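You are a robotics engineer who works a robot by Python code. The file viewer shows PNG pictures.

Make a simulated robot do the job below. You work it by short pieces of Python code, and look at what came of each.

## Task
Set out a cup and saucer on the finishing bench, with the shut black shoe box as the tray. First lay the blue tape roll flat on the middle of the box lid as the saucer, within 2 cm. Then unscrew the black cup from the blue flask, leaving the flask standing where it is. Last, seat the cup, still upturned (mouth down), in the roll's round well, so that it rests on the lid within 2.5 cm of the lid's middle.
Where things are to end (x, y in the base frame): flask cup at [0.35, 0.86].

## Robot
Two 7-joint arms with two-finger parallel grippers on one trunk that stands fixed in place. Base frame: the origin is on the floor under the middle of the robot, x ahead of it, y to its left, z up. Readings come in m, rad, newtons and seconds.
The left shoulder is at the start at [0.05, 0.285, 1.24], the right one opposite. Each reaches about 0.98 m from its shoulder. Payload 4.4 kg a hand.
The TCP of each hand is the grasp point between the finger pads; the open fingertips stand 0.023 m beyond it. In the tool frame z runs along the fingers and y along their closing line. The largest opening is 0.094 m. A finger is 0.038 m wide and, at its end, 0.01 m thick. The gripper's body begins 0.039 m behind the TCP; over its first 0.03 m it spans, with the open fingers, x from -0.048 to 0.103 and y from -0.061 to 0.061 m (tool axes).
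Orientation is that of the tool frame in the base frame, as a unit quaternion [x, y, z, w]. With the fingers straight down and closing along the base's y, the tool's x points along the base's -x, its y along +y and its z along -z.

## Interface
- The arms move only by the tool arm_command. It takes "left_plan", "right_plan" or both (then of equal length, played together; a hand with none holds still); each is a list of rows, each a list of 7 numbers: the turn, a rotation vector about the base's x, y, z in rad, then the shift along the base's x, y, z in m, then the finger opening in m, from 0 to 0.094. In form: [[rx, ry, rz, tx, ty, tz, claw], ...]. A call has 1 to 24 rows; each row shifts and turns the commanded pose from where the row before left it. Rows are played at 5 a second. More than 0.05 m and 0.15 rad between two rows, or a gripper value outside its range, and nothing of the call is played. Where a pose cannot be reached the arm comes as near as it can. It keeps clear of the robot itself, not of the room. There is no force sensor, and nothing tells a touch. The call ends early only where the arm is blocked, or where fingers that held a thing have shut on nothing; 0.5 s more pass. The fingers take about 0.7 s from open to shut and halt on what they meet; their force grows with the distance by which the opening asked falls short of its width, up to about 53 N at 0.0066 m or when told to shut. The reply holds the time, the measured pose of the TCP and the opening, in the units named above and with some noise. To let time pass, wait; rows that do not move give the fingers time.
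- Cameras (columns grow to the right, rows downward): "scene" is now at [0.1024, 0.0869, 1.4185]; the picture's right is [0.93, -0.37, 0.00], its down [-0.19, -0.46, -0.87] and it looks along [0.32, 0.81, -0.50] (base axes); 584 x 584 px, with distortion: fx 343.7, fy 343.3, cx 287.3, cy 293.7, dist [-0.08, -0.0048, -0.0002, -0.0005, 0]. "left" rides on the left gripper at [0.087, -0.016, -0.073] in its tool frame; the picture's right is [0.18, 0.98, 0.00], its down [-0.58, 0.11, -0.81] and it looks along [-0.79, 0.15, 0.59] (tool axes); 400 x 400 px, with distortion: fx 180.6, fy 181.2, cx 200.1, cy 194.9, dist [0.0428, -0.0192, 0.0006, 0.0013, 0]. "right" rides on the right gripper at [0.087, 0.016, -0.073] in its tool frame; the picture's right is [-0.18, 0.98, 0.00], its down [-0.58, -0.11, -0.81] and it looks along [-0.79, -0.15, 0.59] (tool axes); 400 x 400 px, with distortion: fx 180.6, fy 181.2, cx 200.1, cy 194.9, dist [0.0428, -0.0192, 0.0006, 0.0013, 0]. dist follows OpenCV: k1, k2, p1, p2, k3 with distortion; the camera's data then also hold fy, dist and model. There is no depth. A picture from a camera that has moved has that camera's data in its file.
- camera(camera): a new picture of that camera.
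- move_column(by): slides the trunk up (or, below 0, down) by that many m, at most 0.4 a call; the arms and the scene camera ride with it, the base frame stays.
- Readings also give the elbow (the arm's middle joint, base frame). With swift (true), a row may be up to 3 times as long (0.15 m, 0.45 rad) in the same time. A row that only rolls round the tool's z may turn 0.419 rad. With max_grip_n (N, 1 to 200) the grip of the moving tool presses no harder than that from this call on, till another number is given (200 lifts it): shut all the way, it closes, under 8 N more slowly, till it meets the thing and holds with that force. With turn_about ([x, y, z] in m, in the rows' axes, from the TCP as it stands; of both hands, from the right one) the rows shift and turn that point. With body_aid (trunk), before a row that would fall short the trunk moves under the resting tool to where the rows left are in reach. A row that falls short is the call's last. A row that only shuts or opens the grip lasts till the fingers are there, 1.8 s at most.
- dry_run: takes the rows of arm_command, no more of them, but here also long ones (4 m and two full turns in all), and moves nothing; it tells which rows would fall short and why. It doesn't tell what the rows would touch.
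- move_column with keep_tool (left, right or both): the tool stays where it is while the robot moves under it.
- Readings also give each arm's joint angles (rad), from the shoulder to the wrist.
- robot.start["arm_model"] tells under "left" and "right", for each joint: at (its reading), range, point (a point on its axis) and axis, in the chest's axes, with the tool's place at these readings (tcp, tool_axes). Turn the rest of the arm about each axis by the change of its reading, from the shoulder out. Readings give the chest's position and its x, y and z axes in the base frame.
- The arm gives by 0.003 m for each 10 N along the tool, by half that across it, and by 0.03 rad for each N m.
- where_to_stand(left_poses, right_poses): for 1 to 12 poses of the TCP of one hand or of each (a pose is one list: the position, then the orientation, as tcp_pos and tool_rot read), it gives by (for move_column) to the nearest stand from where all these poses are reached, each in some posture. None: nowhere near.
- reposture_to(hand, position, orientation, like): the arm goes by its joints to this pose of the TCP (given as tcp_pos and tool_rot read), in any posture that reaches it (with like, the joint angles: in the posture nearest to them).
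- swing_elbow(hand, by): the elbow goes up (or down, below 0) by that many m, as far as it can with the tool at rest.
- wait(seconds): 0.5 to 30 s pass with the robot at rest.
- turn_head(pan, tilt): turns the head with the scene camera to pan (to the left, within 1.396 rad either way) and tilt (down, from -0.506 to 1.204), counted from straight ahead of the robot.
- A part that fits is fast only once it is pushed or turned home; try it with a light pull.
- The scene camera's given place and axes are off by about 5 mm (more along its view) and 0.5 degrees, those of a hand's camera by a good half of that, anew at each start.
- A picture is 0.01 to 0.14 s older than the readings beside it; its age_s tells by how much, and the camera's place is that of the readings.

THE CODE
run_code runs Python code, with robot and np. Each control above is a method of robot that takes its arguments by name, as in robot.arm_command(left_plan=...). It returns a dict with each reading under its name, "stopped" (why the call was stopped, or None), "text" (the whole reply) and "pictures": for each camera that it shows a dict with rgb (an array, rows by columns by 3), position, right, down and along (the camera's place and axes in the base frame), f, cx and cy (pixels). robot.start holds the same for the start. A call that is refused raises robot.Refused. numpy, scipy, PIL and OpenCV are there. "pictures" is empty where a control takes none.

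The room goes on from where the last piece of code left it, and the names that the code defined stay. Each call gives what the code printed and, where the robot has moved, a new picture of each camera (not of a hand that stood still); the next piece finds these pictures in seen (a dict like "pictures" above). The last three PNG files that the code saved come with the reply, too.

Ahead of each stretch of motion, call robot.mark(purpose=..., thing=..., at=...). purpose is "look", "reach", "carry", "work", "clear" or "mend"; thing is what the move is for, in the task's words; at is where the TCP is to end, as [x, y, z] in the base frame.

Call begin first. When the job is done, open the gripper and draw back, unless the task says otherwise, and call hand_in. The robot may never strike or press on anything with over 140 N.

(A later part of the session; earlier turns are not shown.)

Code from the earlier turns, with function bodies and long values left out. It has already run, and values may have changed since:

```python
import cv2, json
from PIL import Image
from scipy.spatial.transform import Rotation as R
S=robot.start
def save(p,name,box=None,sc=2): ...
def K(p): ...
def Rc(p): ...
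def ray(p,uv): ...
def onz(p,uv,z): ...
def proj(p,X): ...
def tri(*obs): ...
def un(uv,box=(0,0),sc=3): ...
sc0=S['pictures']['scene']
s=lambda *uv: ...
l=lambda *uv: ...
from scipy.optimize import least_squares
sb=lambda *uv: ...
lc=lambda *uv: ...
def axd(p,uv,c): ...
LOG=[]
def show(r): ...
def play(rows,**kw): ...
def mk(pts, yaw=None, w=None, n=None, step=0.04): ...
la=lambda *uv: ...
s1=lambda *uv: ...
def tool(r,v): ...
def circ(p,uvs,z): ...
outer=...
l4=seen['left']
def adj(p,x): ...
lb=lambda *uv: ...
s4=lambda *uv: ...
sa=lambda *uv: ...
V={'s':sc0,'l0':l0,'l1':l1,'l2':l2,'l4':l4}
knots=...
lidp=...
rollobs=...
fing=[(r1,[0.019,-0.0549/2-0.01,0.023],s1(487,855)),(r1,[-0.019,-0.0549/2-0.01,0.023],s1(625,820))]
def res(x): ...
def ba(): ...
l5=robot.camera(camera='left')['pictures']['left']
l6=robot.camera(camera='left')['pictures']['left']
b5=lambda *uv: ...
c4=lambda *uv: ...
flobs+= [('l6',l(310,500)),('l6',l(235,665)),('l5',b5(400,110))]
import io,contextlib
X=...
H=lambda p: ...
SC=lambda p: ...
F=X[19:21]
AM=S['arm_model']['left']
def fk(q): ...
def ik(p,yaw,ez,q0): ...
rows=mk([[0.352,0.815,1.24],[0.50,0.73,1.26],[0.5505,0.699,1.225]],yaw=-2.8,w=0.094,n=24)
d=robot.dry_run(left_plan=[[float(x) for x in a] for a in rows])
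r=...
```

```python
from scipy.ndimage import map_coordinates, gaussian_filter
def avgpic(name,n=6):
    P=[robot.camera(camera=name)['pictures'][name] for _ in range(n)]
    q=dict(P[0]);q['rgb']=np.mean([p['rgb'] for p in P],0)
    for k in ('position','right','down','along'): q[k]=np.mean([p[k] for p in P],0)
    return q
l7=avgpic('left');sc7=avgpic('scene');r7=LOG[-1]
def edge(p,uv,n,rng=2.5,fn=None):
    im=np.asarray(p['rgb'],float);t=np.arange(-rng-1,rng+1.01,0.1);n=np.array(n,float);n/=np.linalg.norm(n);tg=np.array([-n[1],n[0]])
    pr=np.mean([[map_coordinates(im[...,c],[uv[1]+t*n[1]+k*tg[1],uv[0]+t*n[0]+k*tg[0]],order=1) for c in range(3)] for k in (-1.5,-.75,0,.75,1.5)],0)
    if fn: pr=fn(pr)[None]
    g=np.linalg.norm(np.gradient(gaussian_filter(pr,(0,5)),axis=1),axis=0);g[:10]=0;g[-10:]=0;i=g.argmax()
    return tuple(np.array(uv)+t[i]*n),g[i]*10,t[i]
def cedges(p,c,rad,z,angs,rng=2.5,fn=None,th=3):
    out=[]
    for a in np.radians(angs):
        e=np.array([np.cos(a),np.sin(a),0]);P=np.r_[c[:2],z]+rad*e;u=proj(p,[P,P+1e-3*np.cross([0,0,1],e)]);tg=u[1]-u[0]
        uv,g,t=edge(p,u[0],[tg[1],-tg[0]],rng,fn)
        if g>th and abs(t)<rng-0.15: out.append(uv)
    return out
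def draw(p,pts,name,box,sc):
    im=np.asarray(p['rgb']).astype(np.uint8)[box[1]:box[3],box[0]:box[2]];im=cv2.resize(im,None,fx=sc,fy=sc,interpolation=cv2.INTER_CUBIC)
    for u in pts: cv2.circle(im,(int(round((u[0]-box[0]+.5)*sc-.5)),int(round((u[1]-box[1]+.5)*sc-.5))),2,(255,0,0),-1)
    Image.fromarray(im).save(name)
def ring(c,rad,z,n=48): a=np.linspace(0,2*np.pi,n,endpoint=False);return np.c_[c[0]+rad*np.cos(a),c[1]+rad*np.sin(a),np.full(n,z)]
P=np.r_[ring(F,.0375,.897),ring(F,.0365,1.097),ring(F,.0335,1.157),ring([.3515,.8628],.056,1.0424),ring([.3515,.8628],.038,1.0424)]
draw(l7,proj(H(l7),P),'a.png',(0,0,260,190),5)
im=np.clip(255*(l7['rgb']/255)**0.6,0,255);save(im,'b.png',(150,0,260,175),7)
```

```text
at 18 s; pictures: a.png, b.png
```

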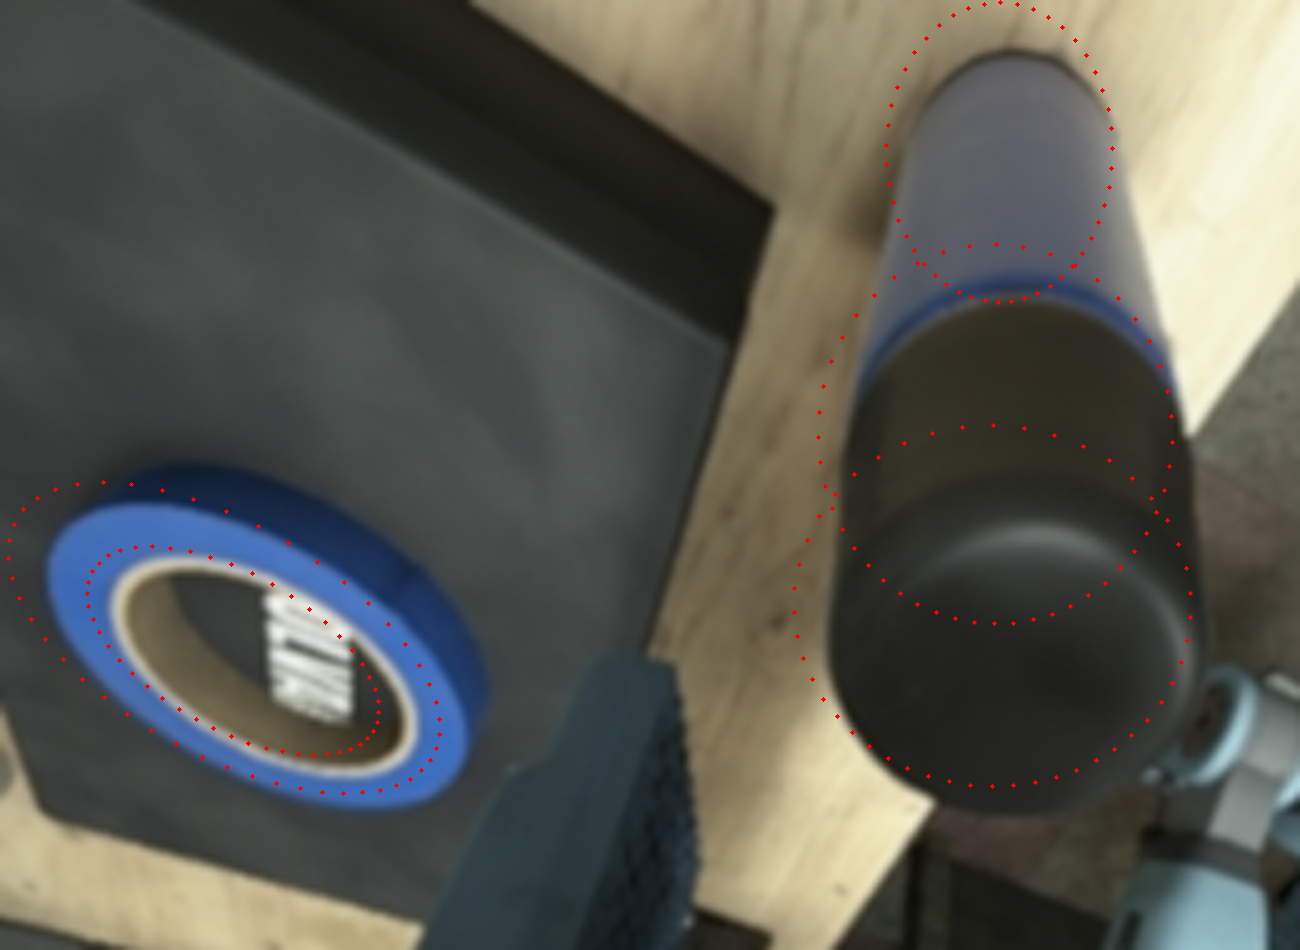

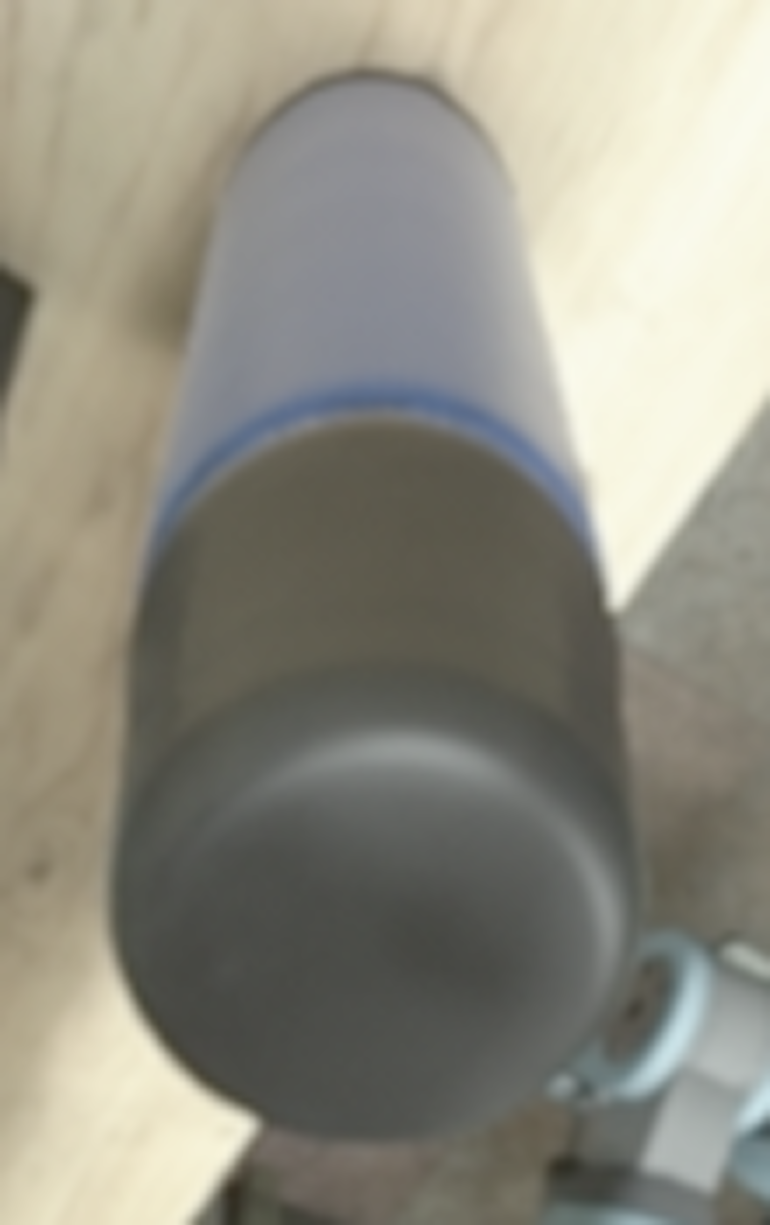

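```python
V['l7']=l7;V['s6']=sc7
a7=lambda *uv: un(uv,(0,0),5); b7=lambda *uv: un(uv,(150,0),7); s7=lambda *uv: un(uv,(315,140),7)
knots[5]['l7']=a7(776,208); lidp[0]['l7']=a7(735,347); lidp[2]['l7']=a7(42,812)
flobs+=[('l7',b7(212,240)),('l7',b7(172,440)),('l7',b7(523,240)),('l7',b7(573,440))]
# rough rings per view, then sub-pixel edges
def auto(k,pts,z,angs,rng=2.0,fn=None):
    c,_=circ(H(V[k]) if k[0]=='l' else SC(V[k]),pts,z);p=H(V[k]) if k[0]=='l' else SC(V[k])
    return cedges(p,c,c[2],z,angs,rng,fn)
o6=[l(*a) for a in [(790,155),(890,185),(944,290),(915,385),(840,458),(700,497),(610,462),(573,370),(610,262),(690,188)]]
o7=[a7(*a) for a in [(48,580),(140,503),(330,560),(440,660),(467,740),(375,809),(230,770),(110,685)]]
o5=[lb(*a) for a in [(700,193),(570,206),(840,218),(930,285),(954,352),(905,470),(760,572),(560,628),(270,566)]]
e6=auto('l6',o6,1.0424,[a for a in range(0,360,15) if not 0<a<45]);e7=auto('l7',o7,1.0424,range(0,360,15));e5=auto('l5',o5,1.0424,[20,35,50,65,80,95,110,125,140,155,170,185,200,290,300])
e1=auto('l1',outer,0.9227,[a for a in range(0,360,15) if not (0<a<45 or 215<a<285)]);e2=auto('l2',rollobs[4][1],0.9227,[50,65,80,95,110,125,140,155,170,185,200,290,305,320])
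draw(l6,e6,'a.png',(170,30,330,180),6);draw(l7,e7,'b.png',(0,80,120,180),7);draw(l5,e5,'c.png',(130,70,380,250),4)
rings=[('l1',e1,0),('l2',e2,0),('l5',e5,1),('l6',e6,1),('l7',e7,1),('s',rollobs[7][1],0)]
fbase=[('l7',b7(375,68)),('l7',b7(280,105)),('l7',b7(465,108)),('l0',lc(272,157)),('l0',lc(165,205)),('l1',la(325,1082)),('l4',l(355,483)),('l6',l(375,419)),('s',sb(305,1036))]
def res2(x,intr):
    xh,xs=x[:6],x[6:12];zt,zl=x[12:14];rx,ry,ro,ri,rh=x[14:19];fx,fy,fr=x[19:22];qx,qy=x[22:24];ii=x[24:27]
    W={};i=27;out=[*(xh[:3]/0.002),*(xh[3:]/0.004),*(xs[:3]/[0.004,0.004,0.007]),*(xs[3:]/0.007),*(ii/intr)]
    for k,p in V.items():
        if k[0]=='s': W[k]=adj(p,xs)
        else:
            W[k]=adj(p,xh+x[i:i+6]);out+=list(x[i:i+6]/([.0004]*3+[.001]*3));i+=6
            W[k]['f']*=1+ii[0];W[k]['fy']*=1+ii[0];W[k]['cx']+=180*ii[1];W[k]['cy']+=180*ii[2]
    LP=[]
    for grp,z in ((knots,zt),(lidp,zl)):
        for o in grp:
            X=np.r_[x[i:i+2],z];i+=2;LP.append(X)
            for k,uv in o.items(): out+=list((proj(W[k],X)[0]-uv)/(0.4 if grp is knots else 0.7))
    A,B,C,D=LP[len(knots):len(knots)+4]
    for k,(P,Q),uvs in (('l4',(A,D),[l(351,0),l(385,270),l(434,640)]),('l4',(B,C),[l(1199,381),l(1106,459),lb(598,628)]),('l6',(A,D),[l(432,0),l(450,400)]),('l6',(B,C),[l(1199,118),l(845,537)]),('l6',(A,B),[l(480,570),l(705,594)]),('l7',(A,D),[a7(650,650)]),('l7',(C,D),[a7(420,920)])):
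        for uv in uvs:
            o,d=ray(W[k],uv);n=np.cross(P-o,Q-o);out.append(n@d/np.linalg.norm(n)*200/0.8)
    def rr_(k,uv,c,rad,z,sg):
        P=onz(W[k],uv,z);v=P[:2]-c;e=v/np.linalg.norm(v);Q=np.r_[c+e*rad,z];u=proj(W[k],[Q,Q+1e-3*np.array([-e[1],e[0],0])]);t=u[1]-u[0];t/=np.linalg.norm(t);d=np.array(uv)-u[0]
        out.append((t[0]*d[1]-t[1]*d[0])/sg)
    for k,uvs,top,inn in rollobs:
        if top and not inn: continue
        for uv in uvs: rr_(k,uv,np.array([rx,ry]),ri if inn else ro,zt+rh*top,1.2)
    for k,uvs,j in rings:
        for uv in uvs: rr_(k,uv,np.array([qx,qy] if j else [rx,ry]),ro,(zl if j else zt)+rh,0.7)
    for k,uv in fbase: rr_(k,uv,np.array([fx,fy]),fr,zt+0.001,0.8)
    for k,uv in flobs:
        dd,z=axd(W[k],uv,(fx,fy));out.append((dd-fr)/np.linalg.norm(np.array([fx,fy,z])-W[k]['position'])*W[k]['f']/0.6)
    for rr,v,uv in fing: out+=list((proj(W['s'],tool(rr,v))[0]-uv)/1.0)
    return np.array(out)
def ba2(intr):
    x0=np.r_[np.zeros(12),0.899,1.016,0.304,0.673,0.056,0.038,0.024,0.545,0.695,0.036,.351,.862,0,0,0,np.zeros(6*sum(k[0]=='l' for k in V))];n=len(x0)
    for grp,z in ((knots,.9),(lidp,1.016)):
        for o in grp:
            k=list(o)[0];x0=np.r_[x0,onz(V[k],o[k],z)[:2]]
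    f=least_squares(res2,x0,x_scale=0.003,args=(intr,),max_nfev=5);sd=np.sqrt(np.diag(np.linalg.inv(f.jac.T@f.jac)))
    print(f.cost,len(f.fun));print(f.x[:27].round(4));print(sd[:27].round(4));print(f.x[27:n].reshape(-1,6).round(4));print(f.x[n:].reshape(-1,2)[7:11].round(4));return f
f2=ba2(1e-5);print(f2.fun.round(1))
```

```text
63.234596717819365 309
[-0.0017 -0.0028 -0.0042 -0.0001 -0.0023 -0.0028  0.0012 -0.0001  0.0024 -0.0019  0.0029  0.003   0.8987  1.0179  0.3046  0.6725  0.056   0.0379
  0.025   0.5472  0.6955  0.0372  0.3507  0.8601 -0.      0.     -0.    ]
[0.0006 0.0012 0.001  0.0016 0.002  0.0015 0.0023 0.0025 0.0025 0.0032 0.0027 0.0022 0.0015 0.0015 0.0005 0.0005 0.0002 0.0003 0.0004 0.0005 0.0005
 0.0003 0.0005 0.0005 0.     0.     0.    ]
[[ 0.0003  0.0002 -0.     -0.0004  0.0006  0.0013]
 [ 0.0003  0.0005  0.0002 -0.0004  0.0006  0.0003]
 [ 0.     -0.0007 -0.0004  0.0006  0.     -0.0004]
 [-0.0008 -0.0005 -0.0002  0.0009 -0.0014 -0.0005]
 [ 0.0003  0.0007  0.0003 -0.0013  0.0002 -0.0005]
 [-0.0002 -0.0003 -0.      0.0004 -0.     -0.0005]
 [-0.     -0.     -0.0001  0.0002 -0.0002  0.0001]]
[[0.5078 0.7608]
 [0.509  0.9562]
 [0.1941 0.958 ]
 [0.1945 0.7609]]
[-0.8 -1.4 -2.1 -0.  -0.6 -0.7  0.3 -0.   0.3 -0.3  0.4  0.4 -0.   0.  -0.   0.8  0.5 -0.1 -0.4  0.6  1.3  0.7  1.2  0.6 -0.4  0.6  0.3  0.1 -1.7
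 -1.   0.6  0.  -0.4 -1.9 -1.2 -0.6  0.9 -1.4 -0.5  0.7  1.7  0.9 -1.3  0.2 -0.5 -0.4 -0.7 -0.1  0.4 -0.  -0.5 -0.1 -0.1 -0.1  0.2 -0.2  0.1 -0.4
  0.5  0.9  1.  -0.  -0.3 -0.4 -0.1 -0.3  0.3  0.6  0.8  0.6 -0.3  0.6 -0.4  0.1 -0.1 -0.5  0.7  0.1  0.   0.9  0.1  0.1 -0.7  0.   0.4 -0.5  0.
 -0.2  0.5 -0.7 -0.4  0.4  0.2 -0.3  0.2 -0.3  0.2  0.3  1.1  0.6  0.4 -0.9  1.2 -1.3 -0.6 -0.6 -0.7 -0.3 -1.6 -1.6 -0.8  0.5 -0.4 -1.6  0.1 -1.1
  0.9  0.4 -0.8  2.   1.   0.2 -1.6 -0.9  0.8  0.1 -0.9  0.9 -0.9  0.  -0.2  0.6  1.   0.2  0.   0.4  0.1  0.2  0.6  0.8  1.5  0.1 -0.3  0.4  0.1
 -0.3 -1.3 -1.5 -0.9  0.1 -0.8 -0.2 -0.3 -0.1 -0.4  0.6  0.1 -0.3 -0.7  0.4 -0.6  0.1  0.   0.7  0.2  0.2 -0.1 -1.2  1.4 -0.2  0.1  0.4 -0.2 -0.2
 -0.3 -1.  -0.2 -0.6  0.2 -0.1 -0.3  0.2 -0.6 -0.7 -0.7 -0.6 -0.4 -0.  -0.1  0.2  0.2  0.5  0.5  0.2  0.1 -0.1  0.  -0.3 -0.3 -0.1 -0.   2.4 -0.7
 -0.6 -0.5  0.3  0.1  0.  -0.1 -0.2 -0.1  0.1 -0.1  0.   2.1  1.7 -0.6 -1.  -0.7 -0.   0.2  0.4 -1.8  0.1 -0.1 -0.4 -0.1 -0.   0.  -0.1  0.1  0.1
  0.1  0.1  0.2  0.   0.2  0.1  0.4  0.2  0.2  0.3  0.5  0.8  0.3  0.3  0.2  0.1  0.1  0.   0.1  0.1  0.2  0.4  0.5  0.4  0.4  0.3  0.3  0.3  0.1
  0.1  0.  -0.   0.1  0.1 -0.1  0.4  0.2 -0.   0.4 -0.2  0.2  0.3  0.1  0.5 -0.1  0.1  0.1 -0.6 -0.8 -0.7 -0.8  0.1  0.1 -0.1  0.   0.3 -0.1 -0.2
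 -0.5 -0.2 -0.5  0.3 -0.9 -0.2 -0.4 -0.3  0.3  0.8  1.2  1.   0.4 -0.6 -0.4 -0.8  0.1 -0.1 -0.1]
at 18 s; pictures: a.png, b.png, c.png
```

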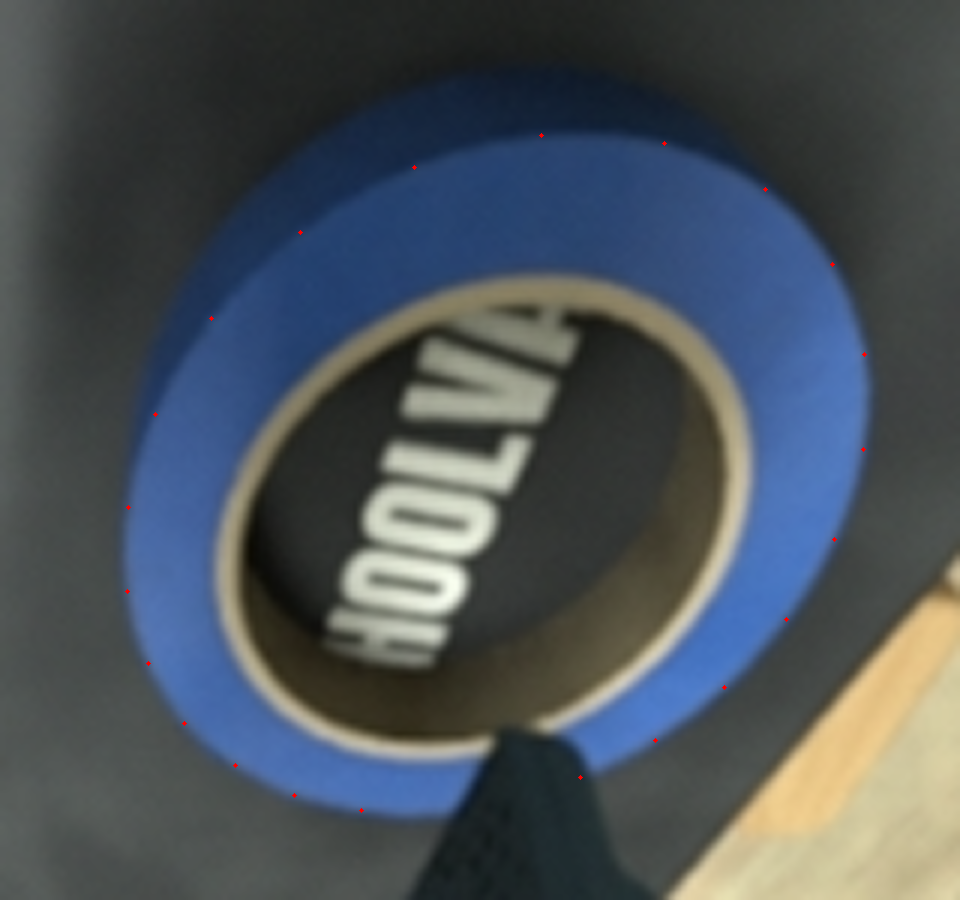

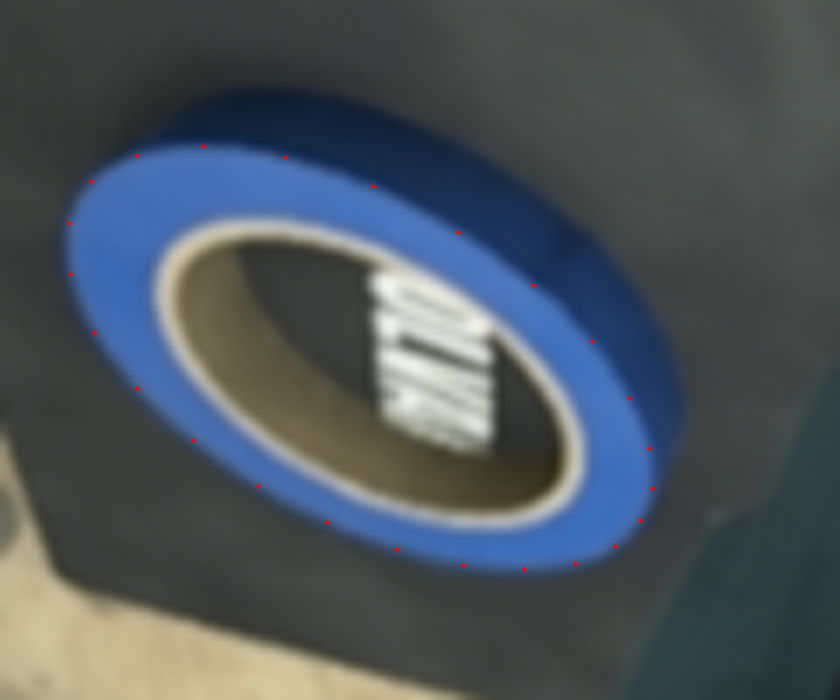

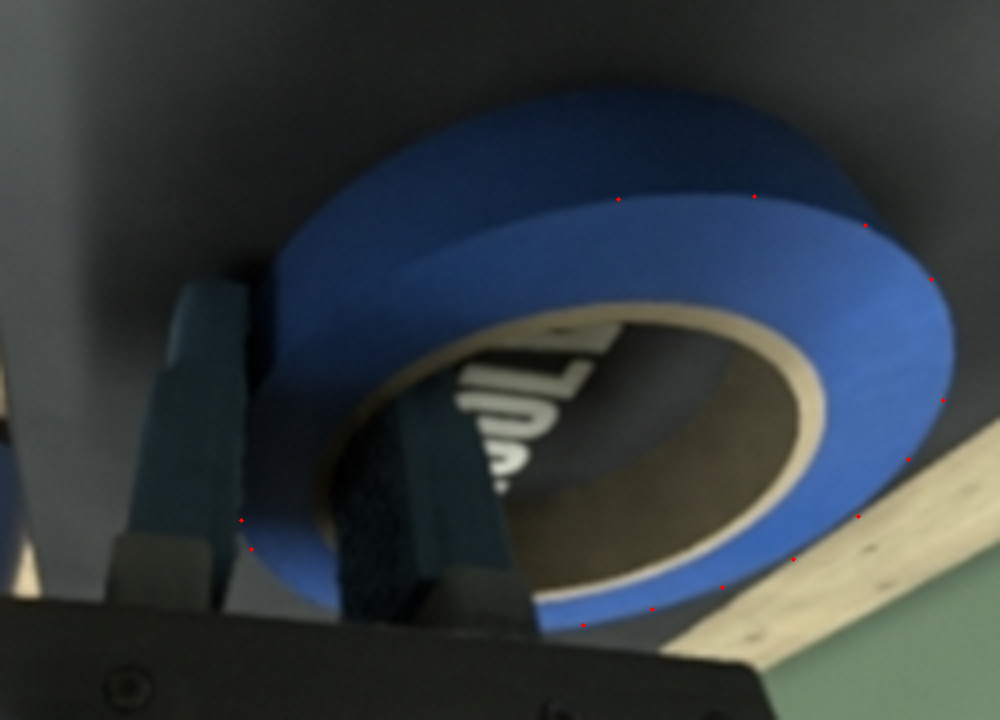

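```python
X=f2.x;F=X[19:21];Q=X[22:24]
for uv in [(356,220),(425,262),(328,282),(305,350),(295,400),(225,600),(137,850),(175,910)]: print(np.round(axd(H(l5),b5(*uv),F),4))
for uv in [(229,320),(521,335),(256,125),(533,135),(395,100)]: print('s',np.round(axd(SC(sc0),sb(*uv),F),4))
for uv in [(132,630),(120,800),(110,900),(605,600),(622,660),(640,880)]: print('7',np.round(axd(H(l7),b7(*uv),F),4))
P=np.r_[ring(F,.0372,.899),ring(F,.036,1.098),ring(F,.032,1.158),ring(Q,.056,1.0429),ring(Q,.038,1.0429)]
draw(l7,proj(H(l7),P),'a.png',(0,0,260,190),5)
draw(sc7,proj(SC(sc7),P),'b.png',(230,210,400,345),7)
```

```text
[0.0377 1.0903]
[0.0274 1.0949]
[0.0378 1.098 ]
[0.037  1.1061]
[0.0357 1.1119]
[0.0343 1.1336]
[0.0334 1.1584]
[0.0273 1.1644]
s [0.0361 1.0986]
s [0.0376 1.1025]
s [0.0339 1.1519]
s [0.0338 1.1556]
s [0.0005 1.161 ]
7 [0.0372 1.1049]
7 [0.0343 1.145 ]
7 [0.0332 1.1649]
7 [0.0361 1.0975]
7 [0.0365 1.1158]
7 [0.0328 1.1627]
at 18 s; pictures: a.png, b.png
```

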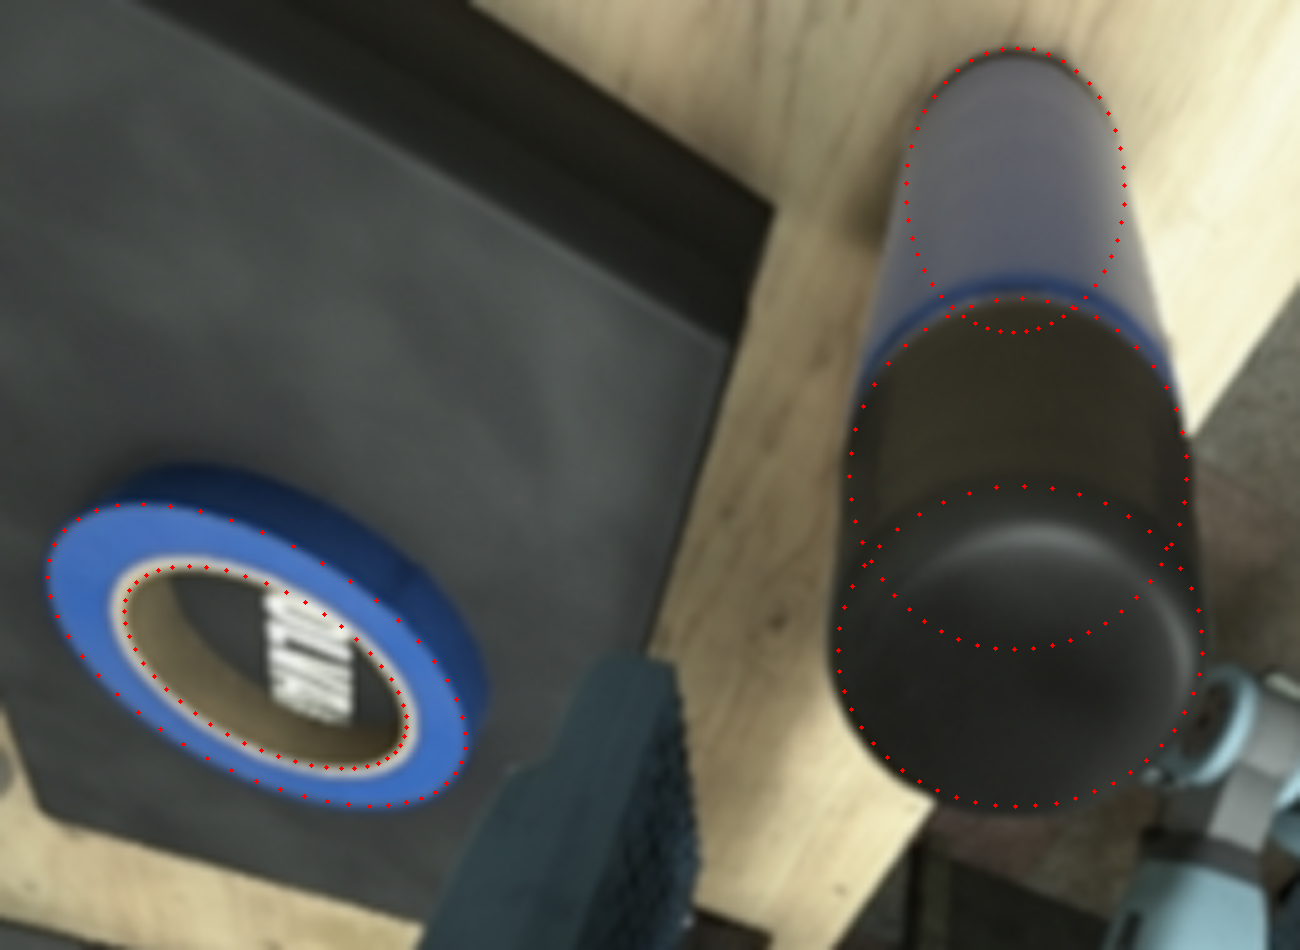

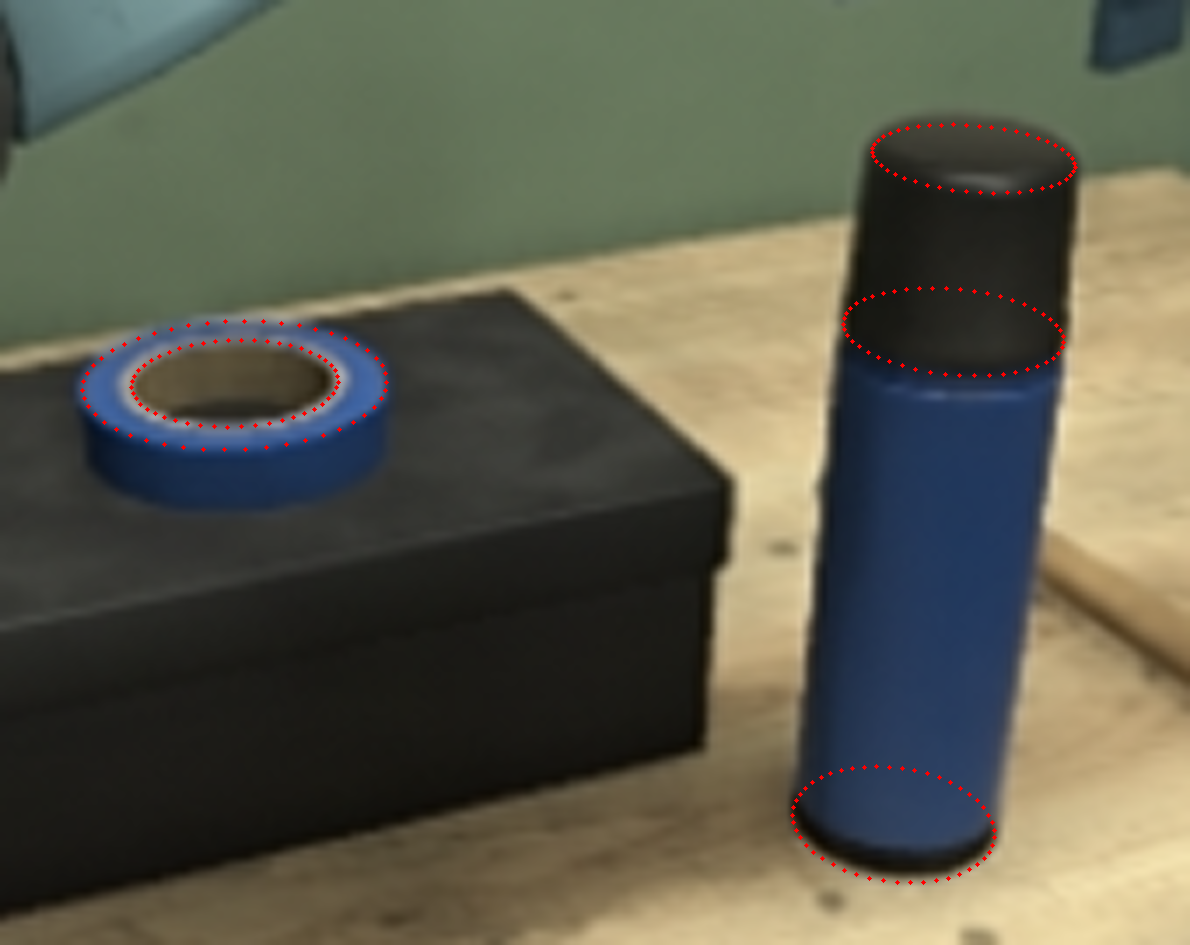

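```python
robot.mark(purpose='reach',thing='black cup',at=[0.5472,0.6957,1.154])
r=play(mk([[0.5472,0.6958,1.20],[0.5472,0.6958,1.154]],step=0.024,w=0.094))
l8=avgpic('left');sc8=avgpic('scene');r8=r
P=np.r_[ring(F,.0368,1.098),ring(F,.033,1.158)]
draw(l8,proj(H(l8),P),'a.png',(100,0,320,250),5)
save(sc8,'b.png',(315,180,425,345),7)
```

```text
t 19.0 stop None tcp [0.5481, 0.6957, 1.1545] err [ 0.9 -0.1  0.5] ypr [-2.7939  0.002  -0.0003] cmdyaw -2.8 w 0.0915
  q [1.232, 1.335, -0.958, 1.412, 1.447, -1.838, -2.758] elbow [0.1644, 0.6915, 1.2118] chest [0.0003, -0.001, 1.2403]
at 19 s; pictures: scene, left, a.png, b.png
```

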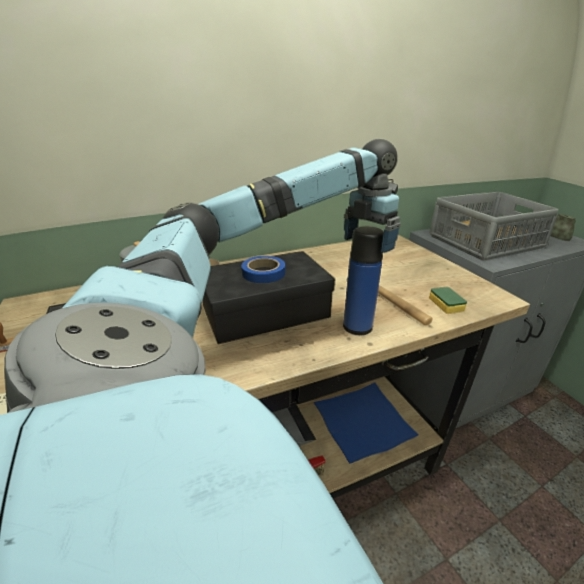

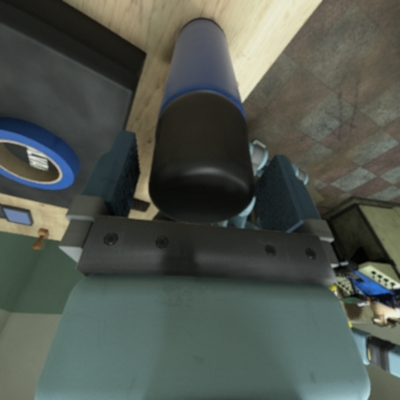

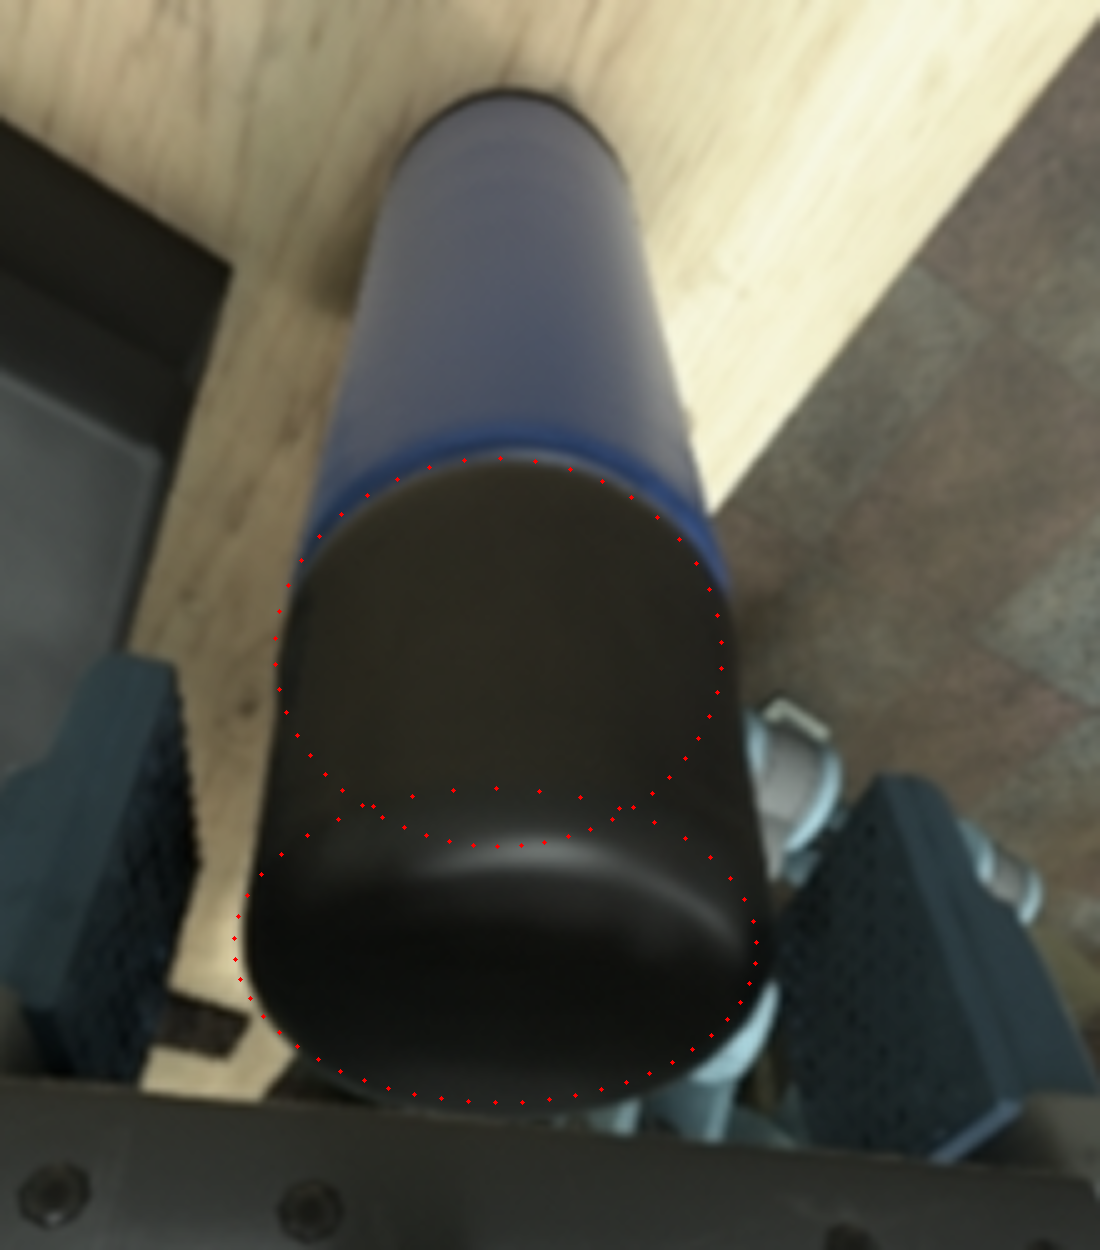

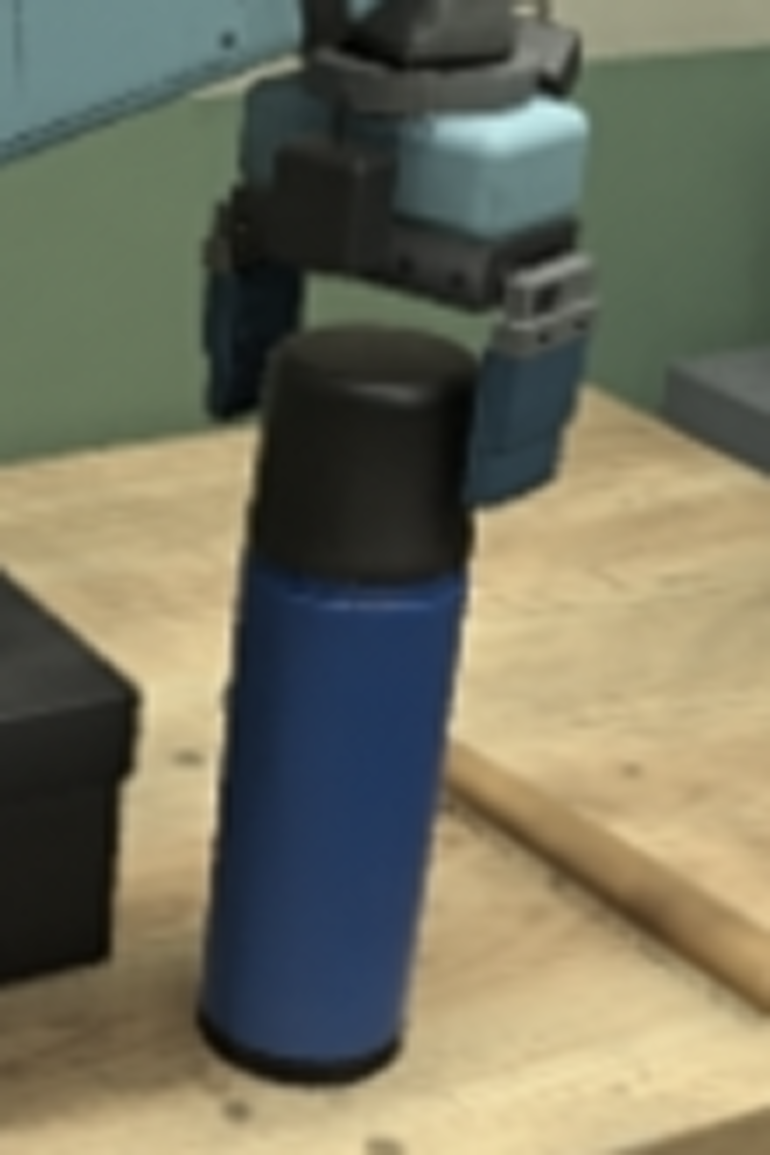

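```python
r=play([[0,0,0,0,0,0,0.074],[0,0,0,0,0,0,0.0]],max_grip_n=200)
l9=avgpic('left');sc9=avgpic('scene');r9=r
draw(l9,proj(H(l9),P),'a.png',(100,0,320,250),5)
save(sc9,'b.png',(315,180,425,345),7)
```

```text
t 20.3 stop None tcp [0.5479, 0.6958, 1.1547] err [0.7 0.  0.7] ypr [-2.7939  0.0036 -0.0027] cmdyaw -2.8 w 0.0724
  q [1.23, 1.335, -0.956, 1.412, 1.447, -1.838, -2.759] elbow [0.1644, 0.6915, 1.2118] chest [0.0003, -0.0012, 1.2403]
at 20 s; pictures: scene, left, a.png, b.png
```

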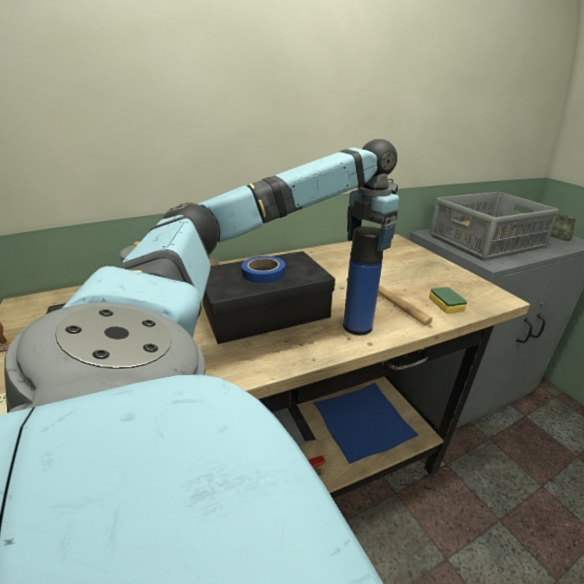

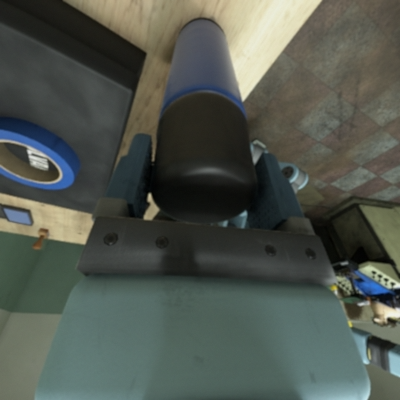

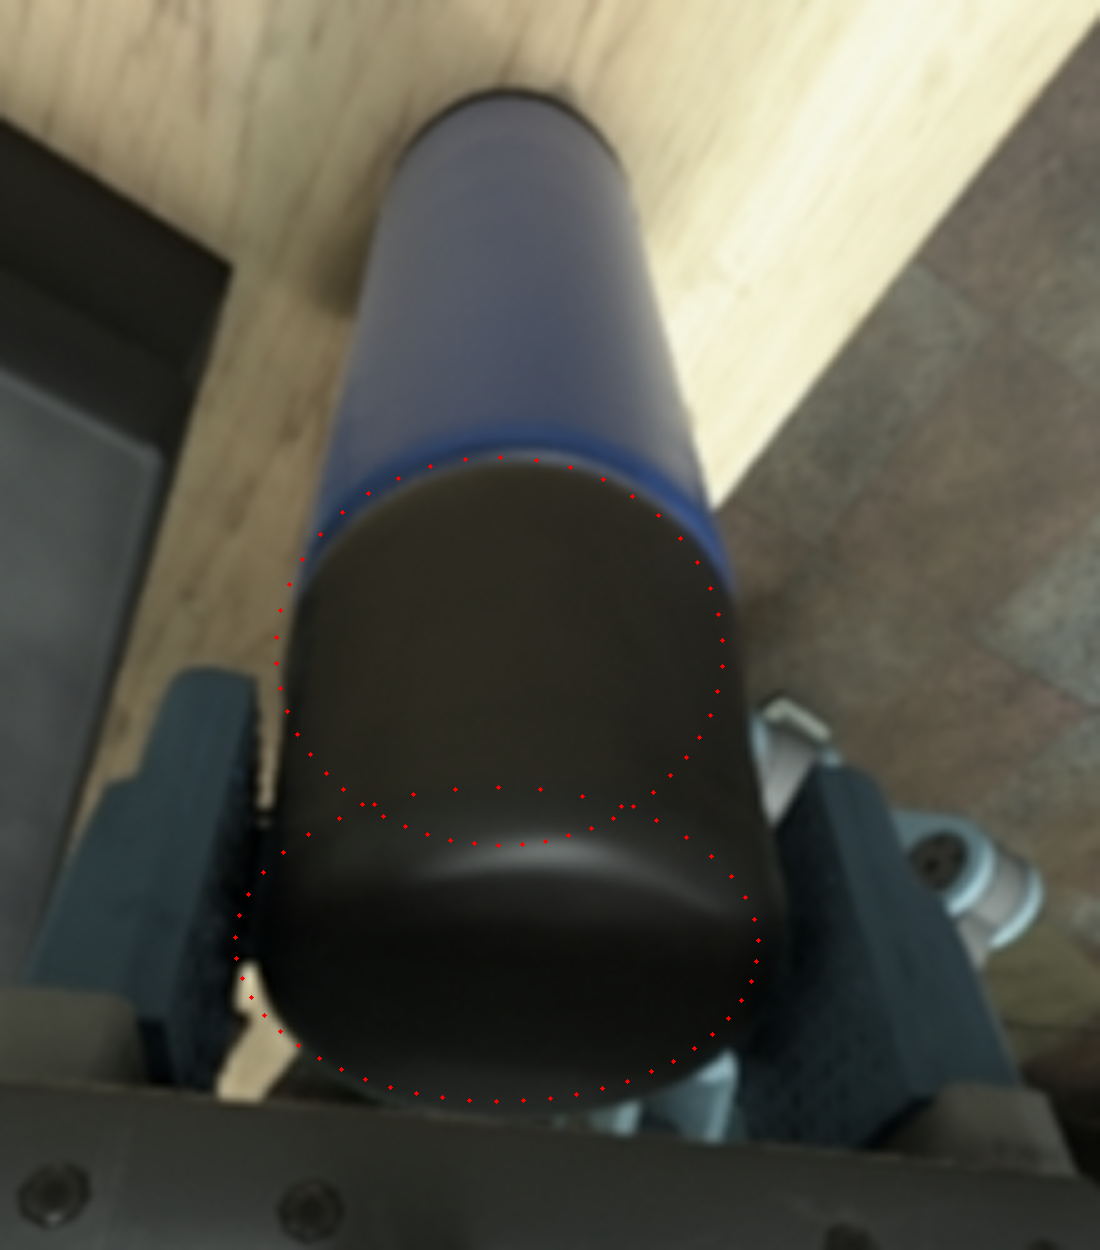

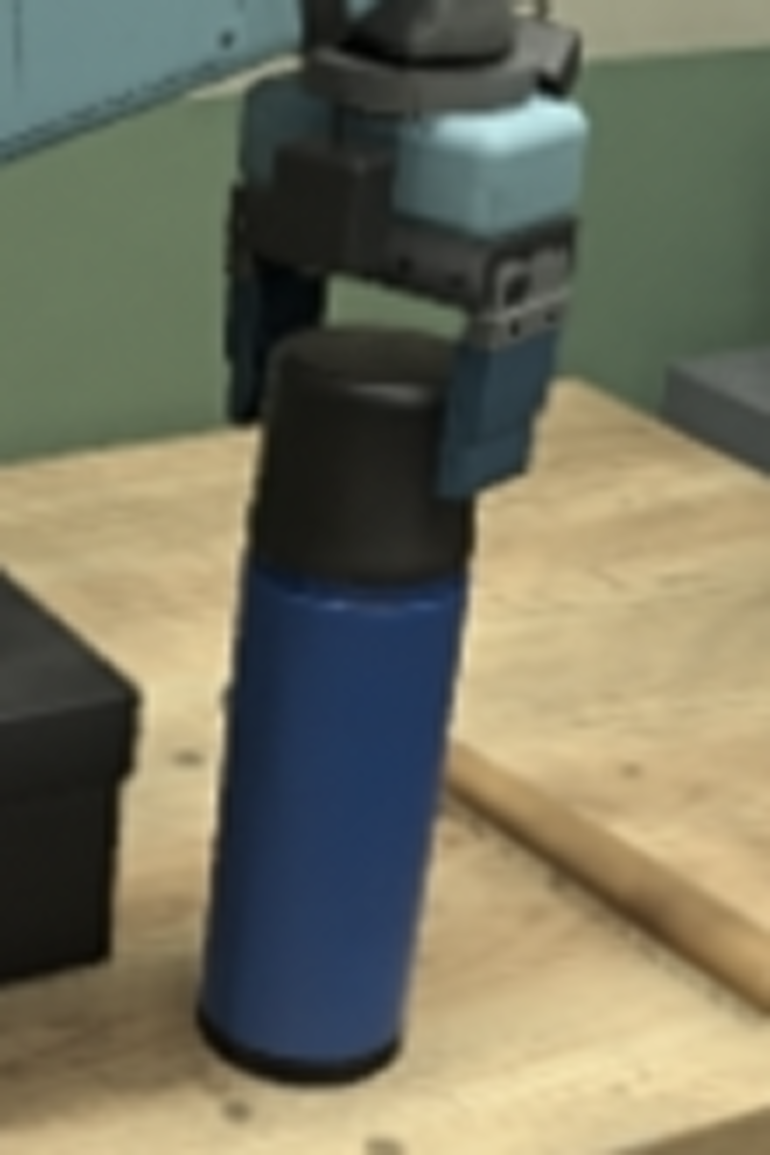

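```python
robot.mark(purpose='work',thing='black cup',at=[0.5472,0.6958,1.154])
r=play([[0,0,0,-0.0003,0.0005,-0.005,0],[0,0,0,0,0,-0.005,0]])
l10=avgpic('left',12);sc10=avgpic('scene',12);r10=r
def hp(p,box,g=10,sg=3):
    im=np.asarray(p['rgb'],float);d=im-gaussian_filter(im,(sg,sg,0));return np.clip(128+g*d,0,255)[box[1]:box[3],box[0]:box[2]]
draw(l10,proj(H(l10),P),'a.png',(100,0,320,250),5)
save(np.hstack([hp(sc9,(335,220,395,340)),hp(sc10,(335,220,395,340))]),'b.png',None,8)
save(np.hstack([hp(l9,(150,10,260,130)),hp(l10,(150,10,260,130))]),'c.png',None,6)
```

```text
t 21.0 stop None tcp [0.5467, 0.6947, 1.1539] err [-0.2 -1.6  9.9] ypr [-2.7958 -0.002   0.0003] cmdyaw -2.8 w 0.0724
  q [1.223, 1.337, -0.955, 1.41, 1.447, -1.831, -2.761] elbow [0.1604, 0.6935, 1.2119] chest [-0.0015, -0.0016, 1.2406]
at 21 s; pictures: scene, a.png, b.png, c.png
```

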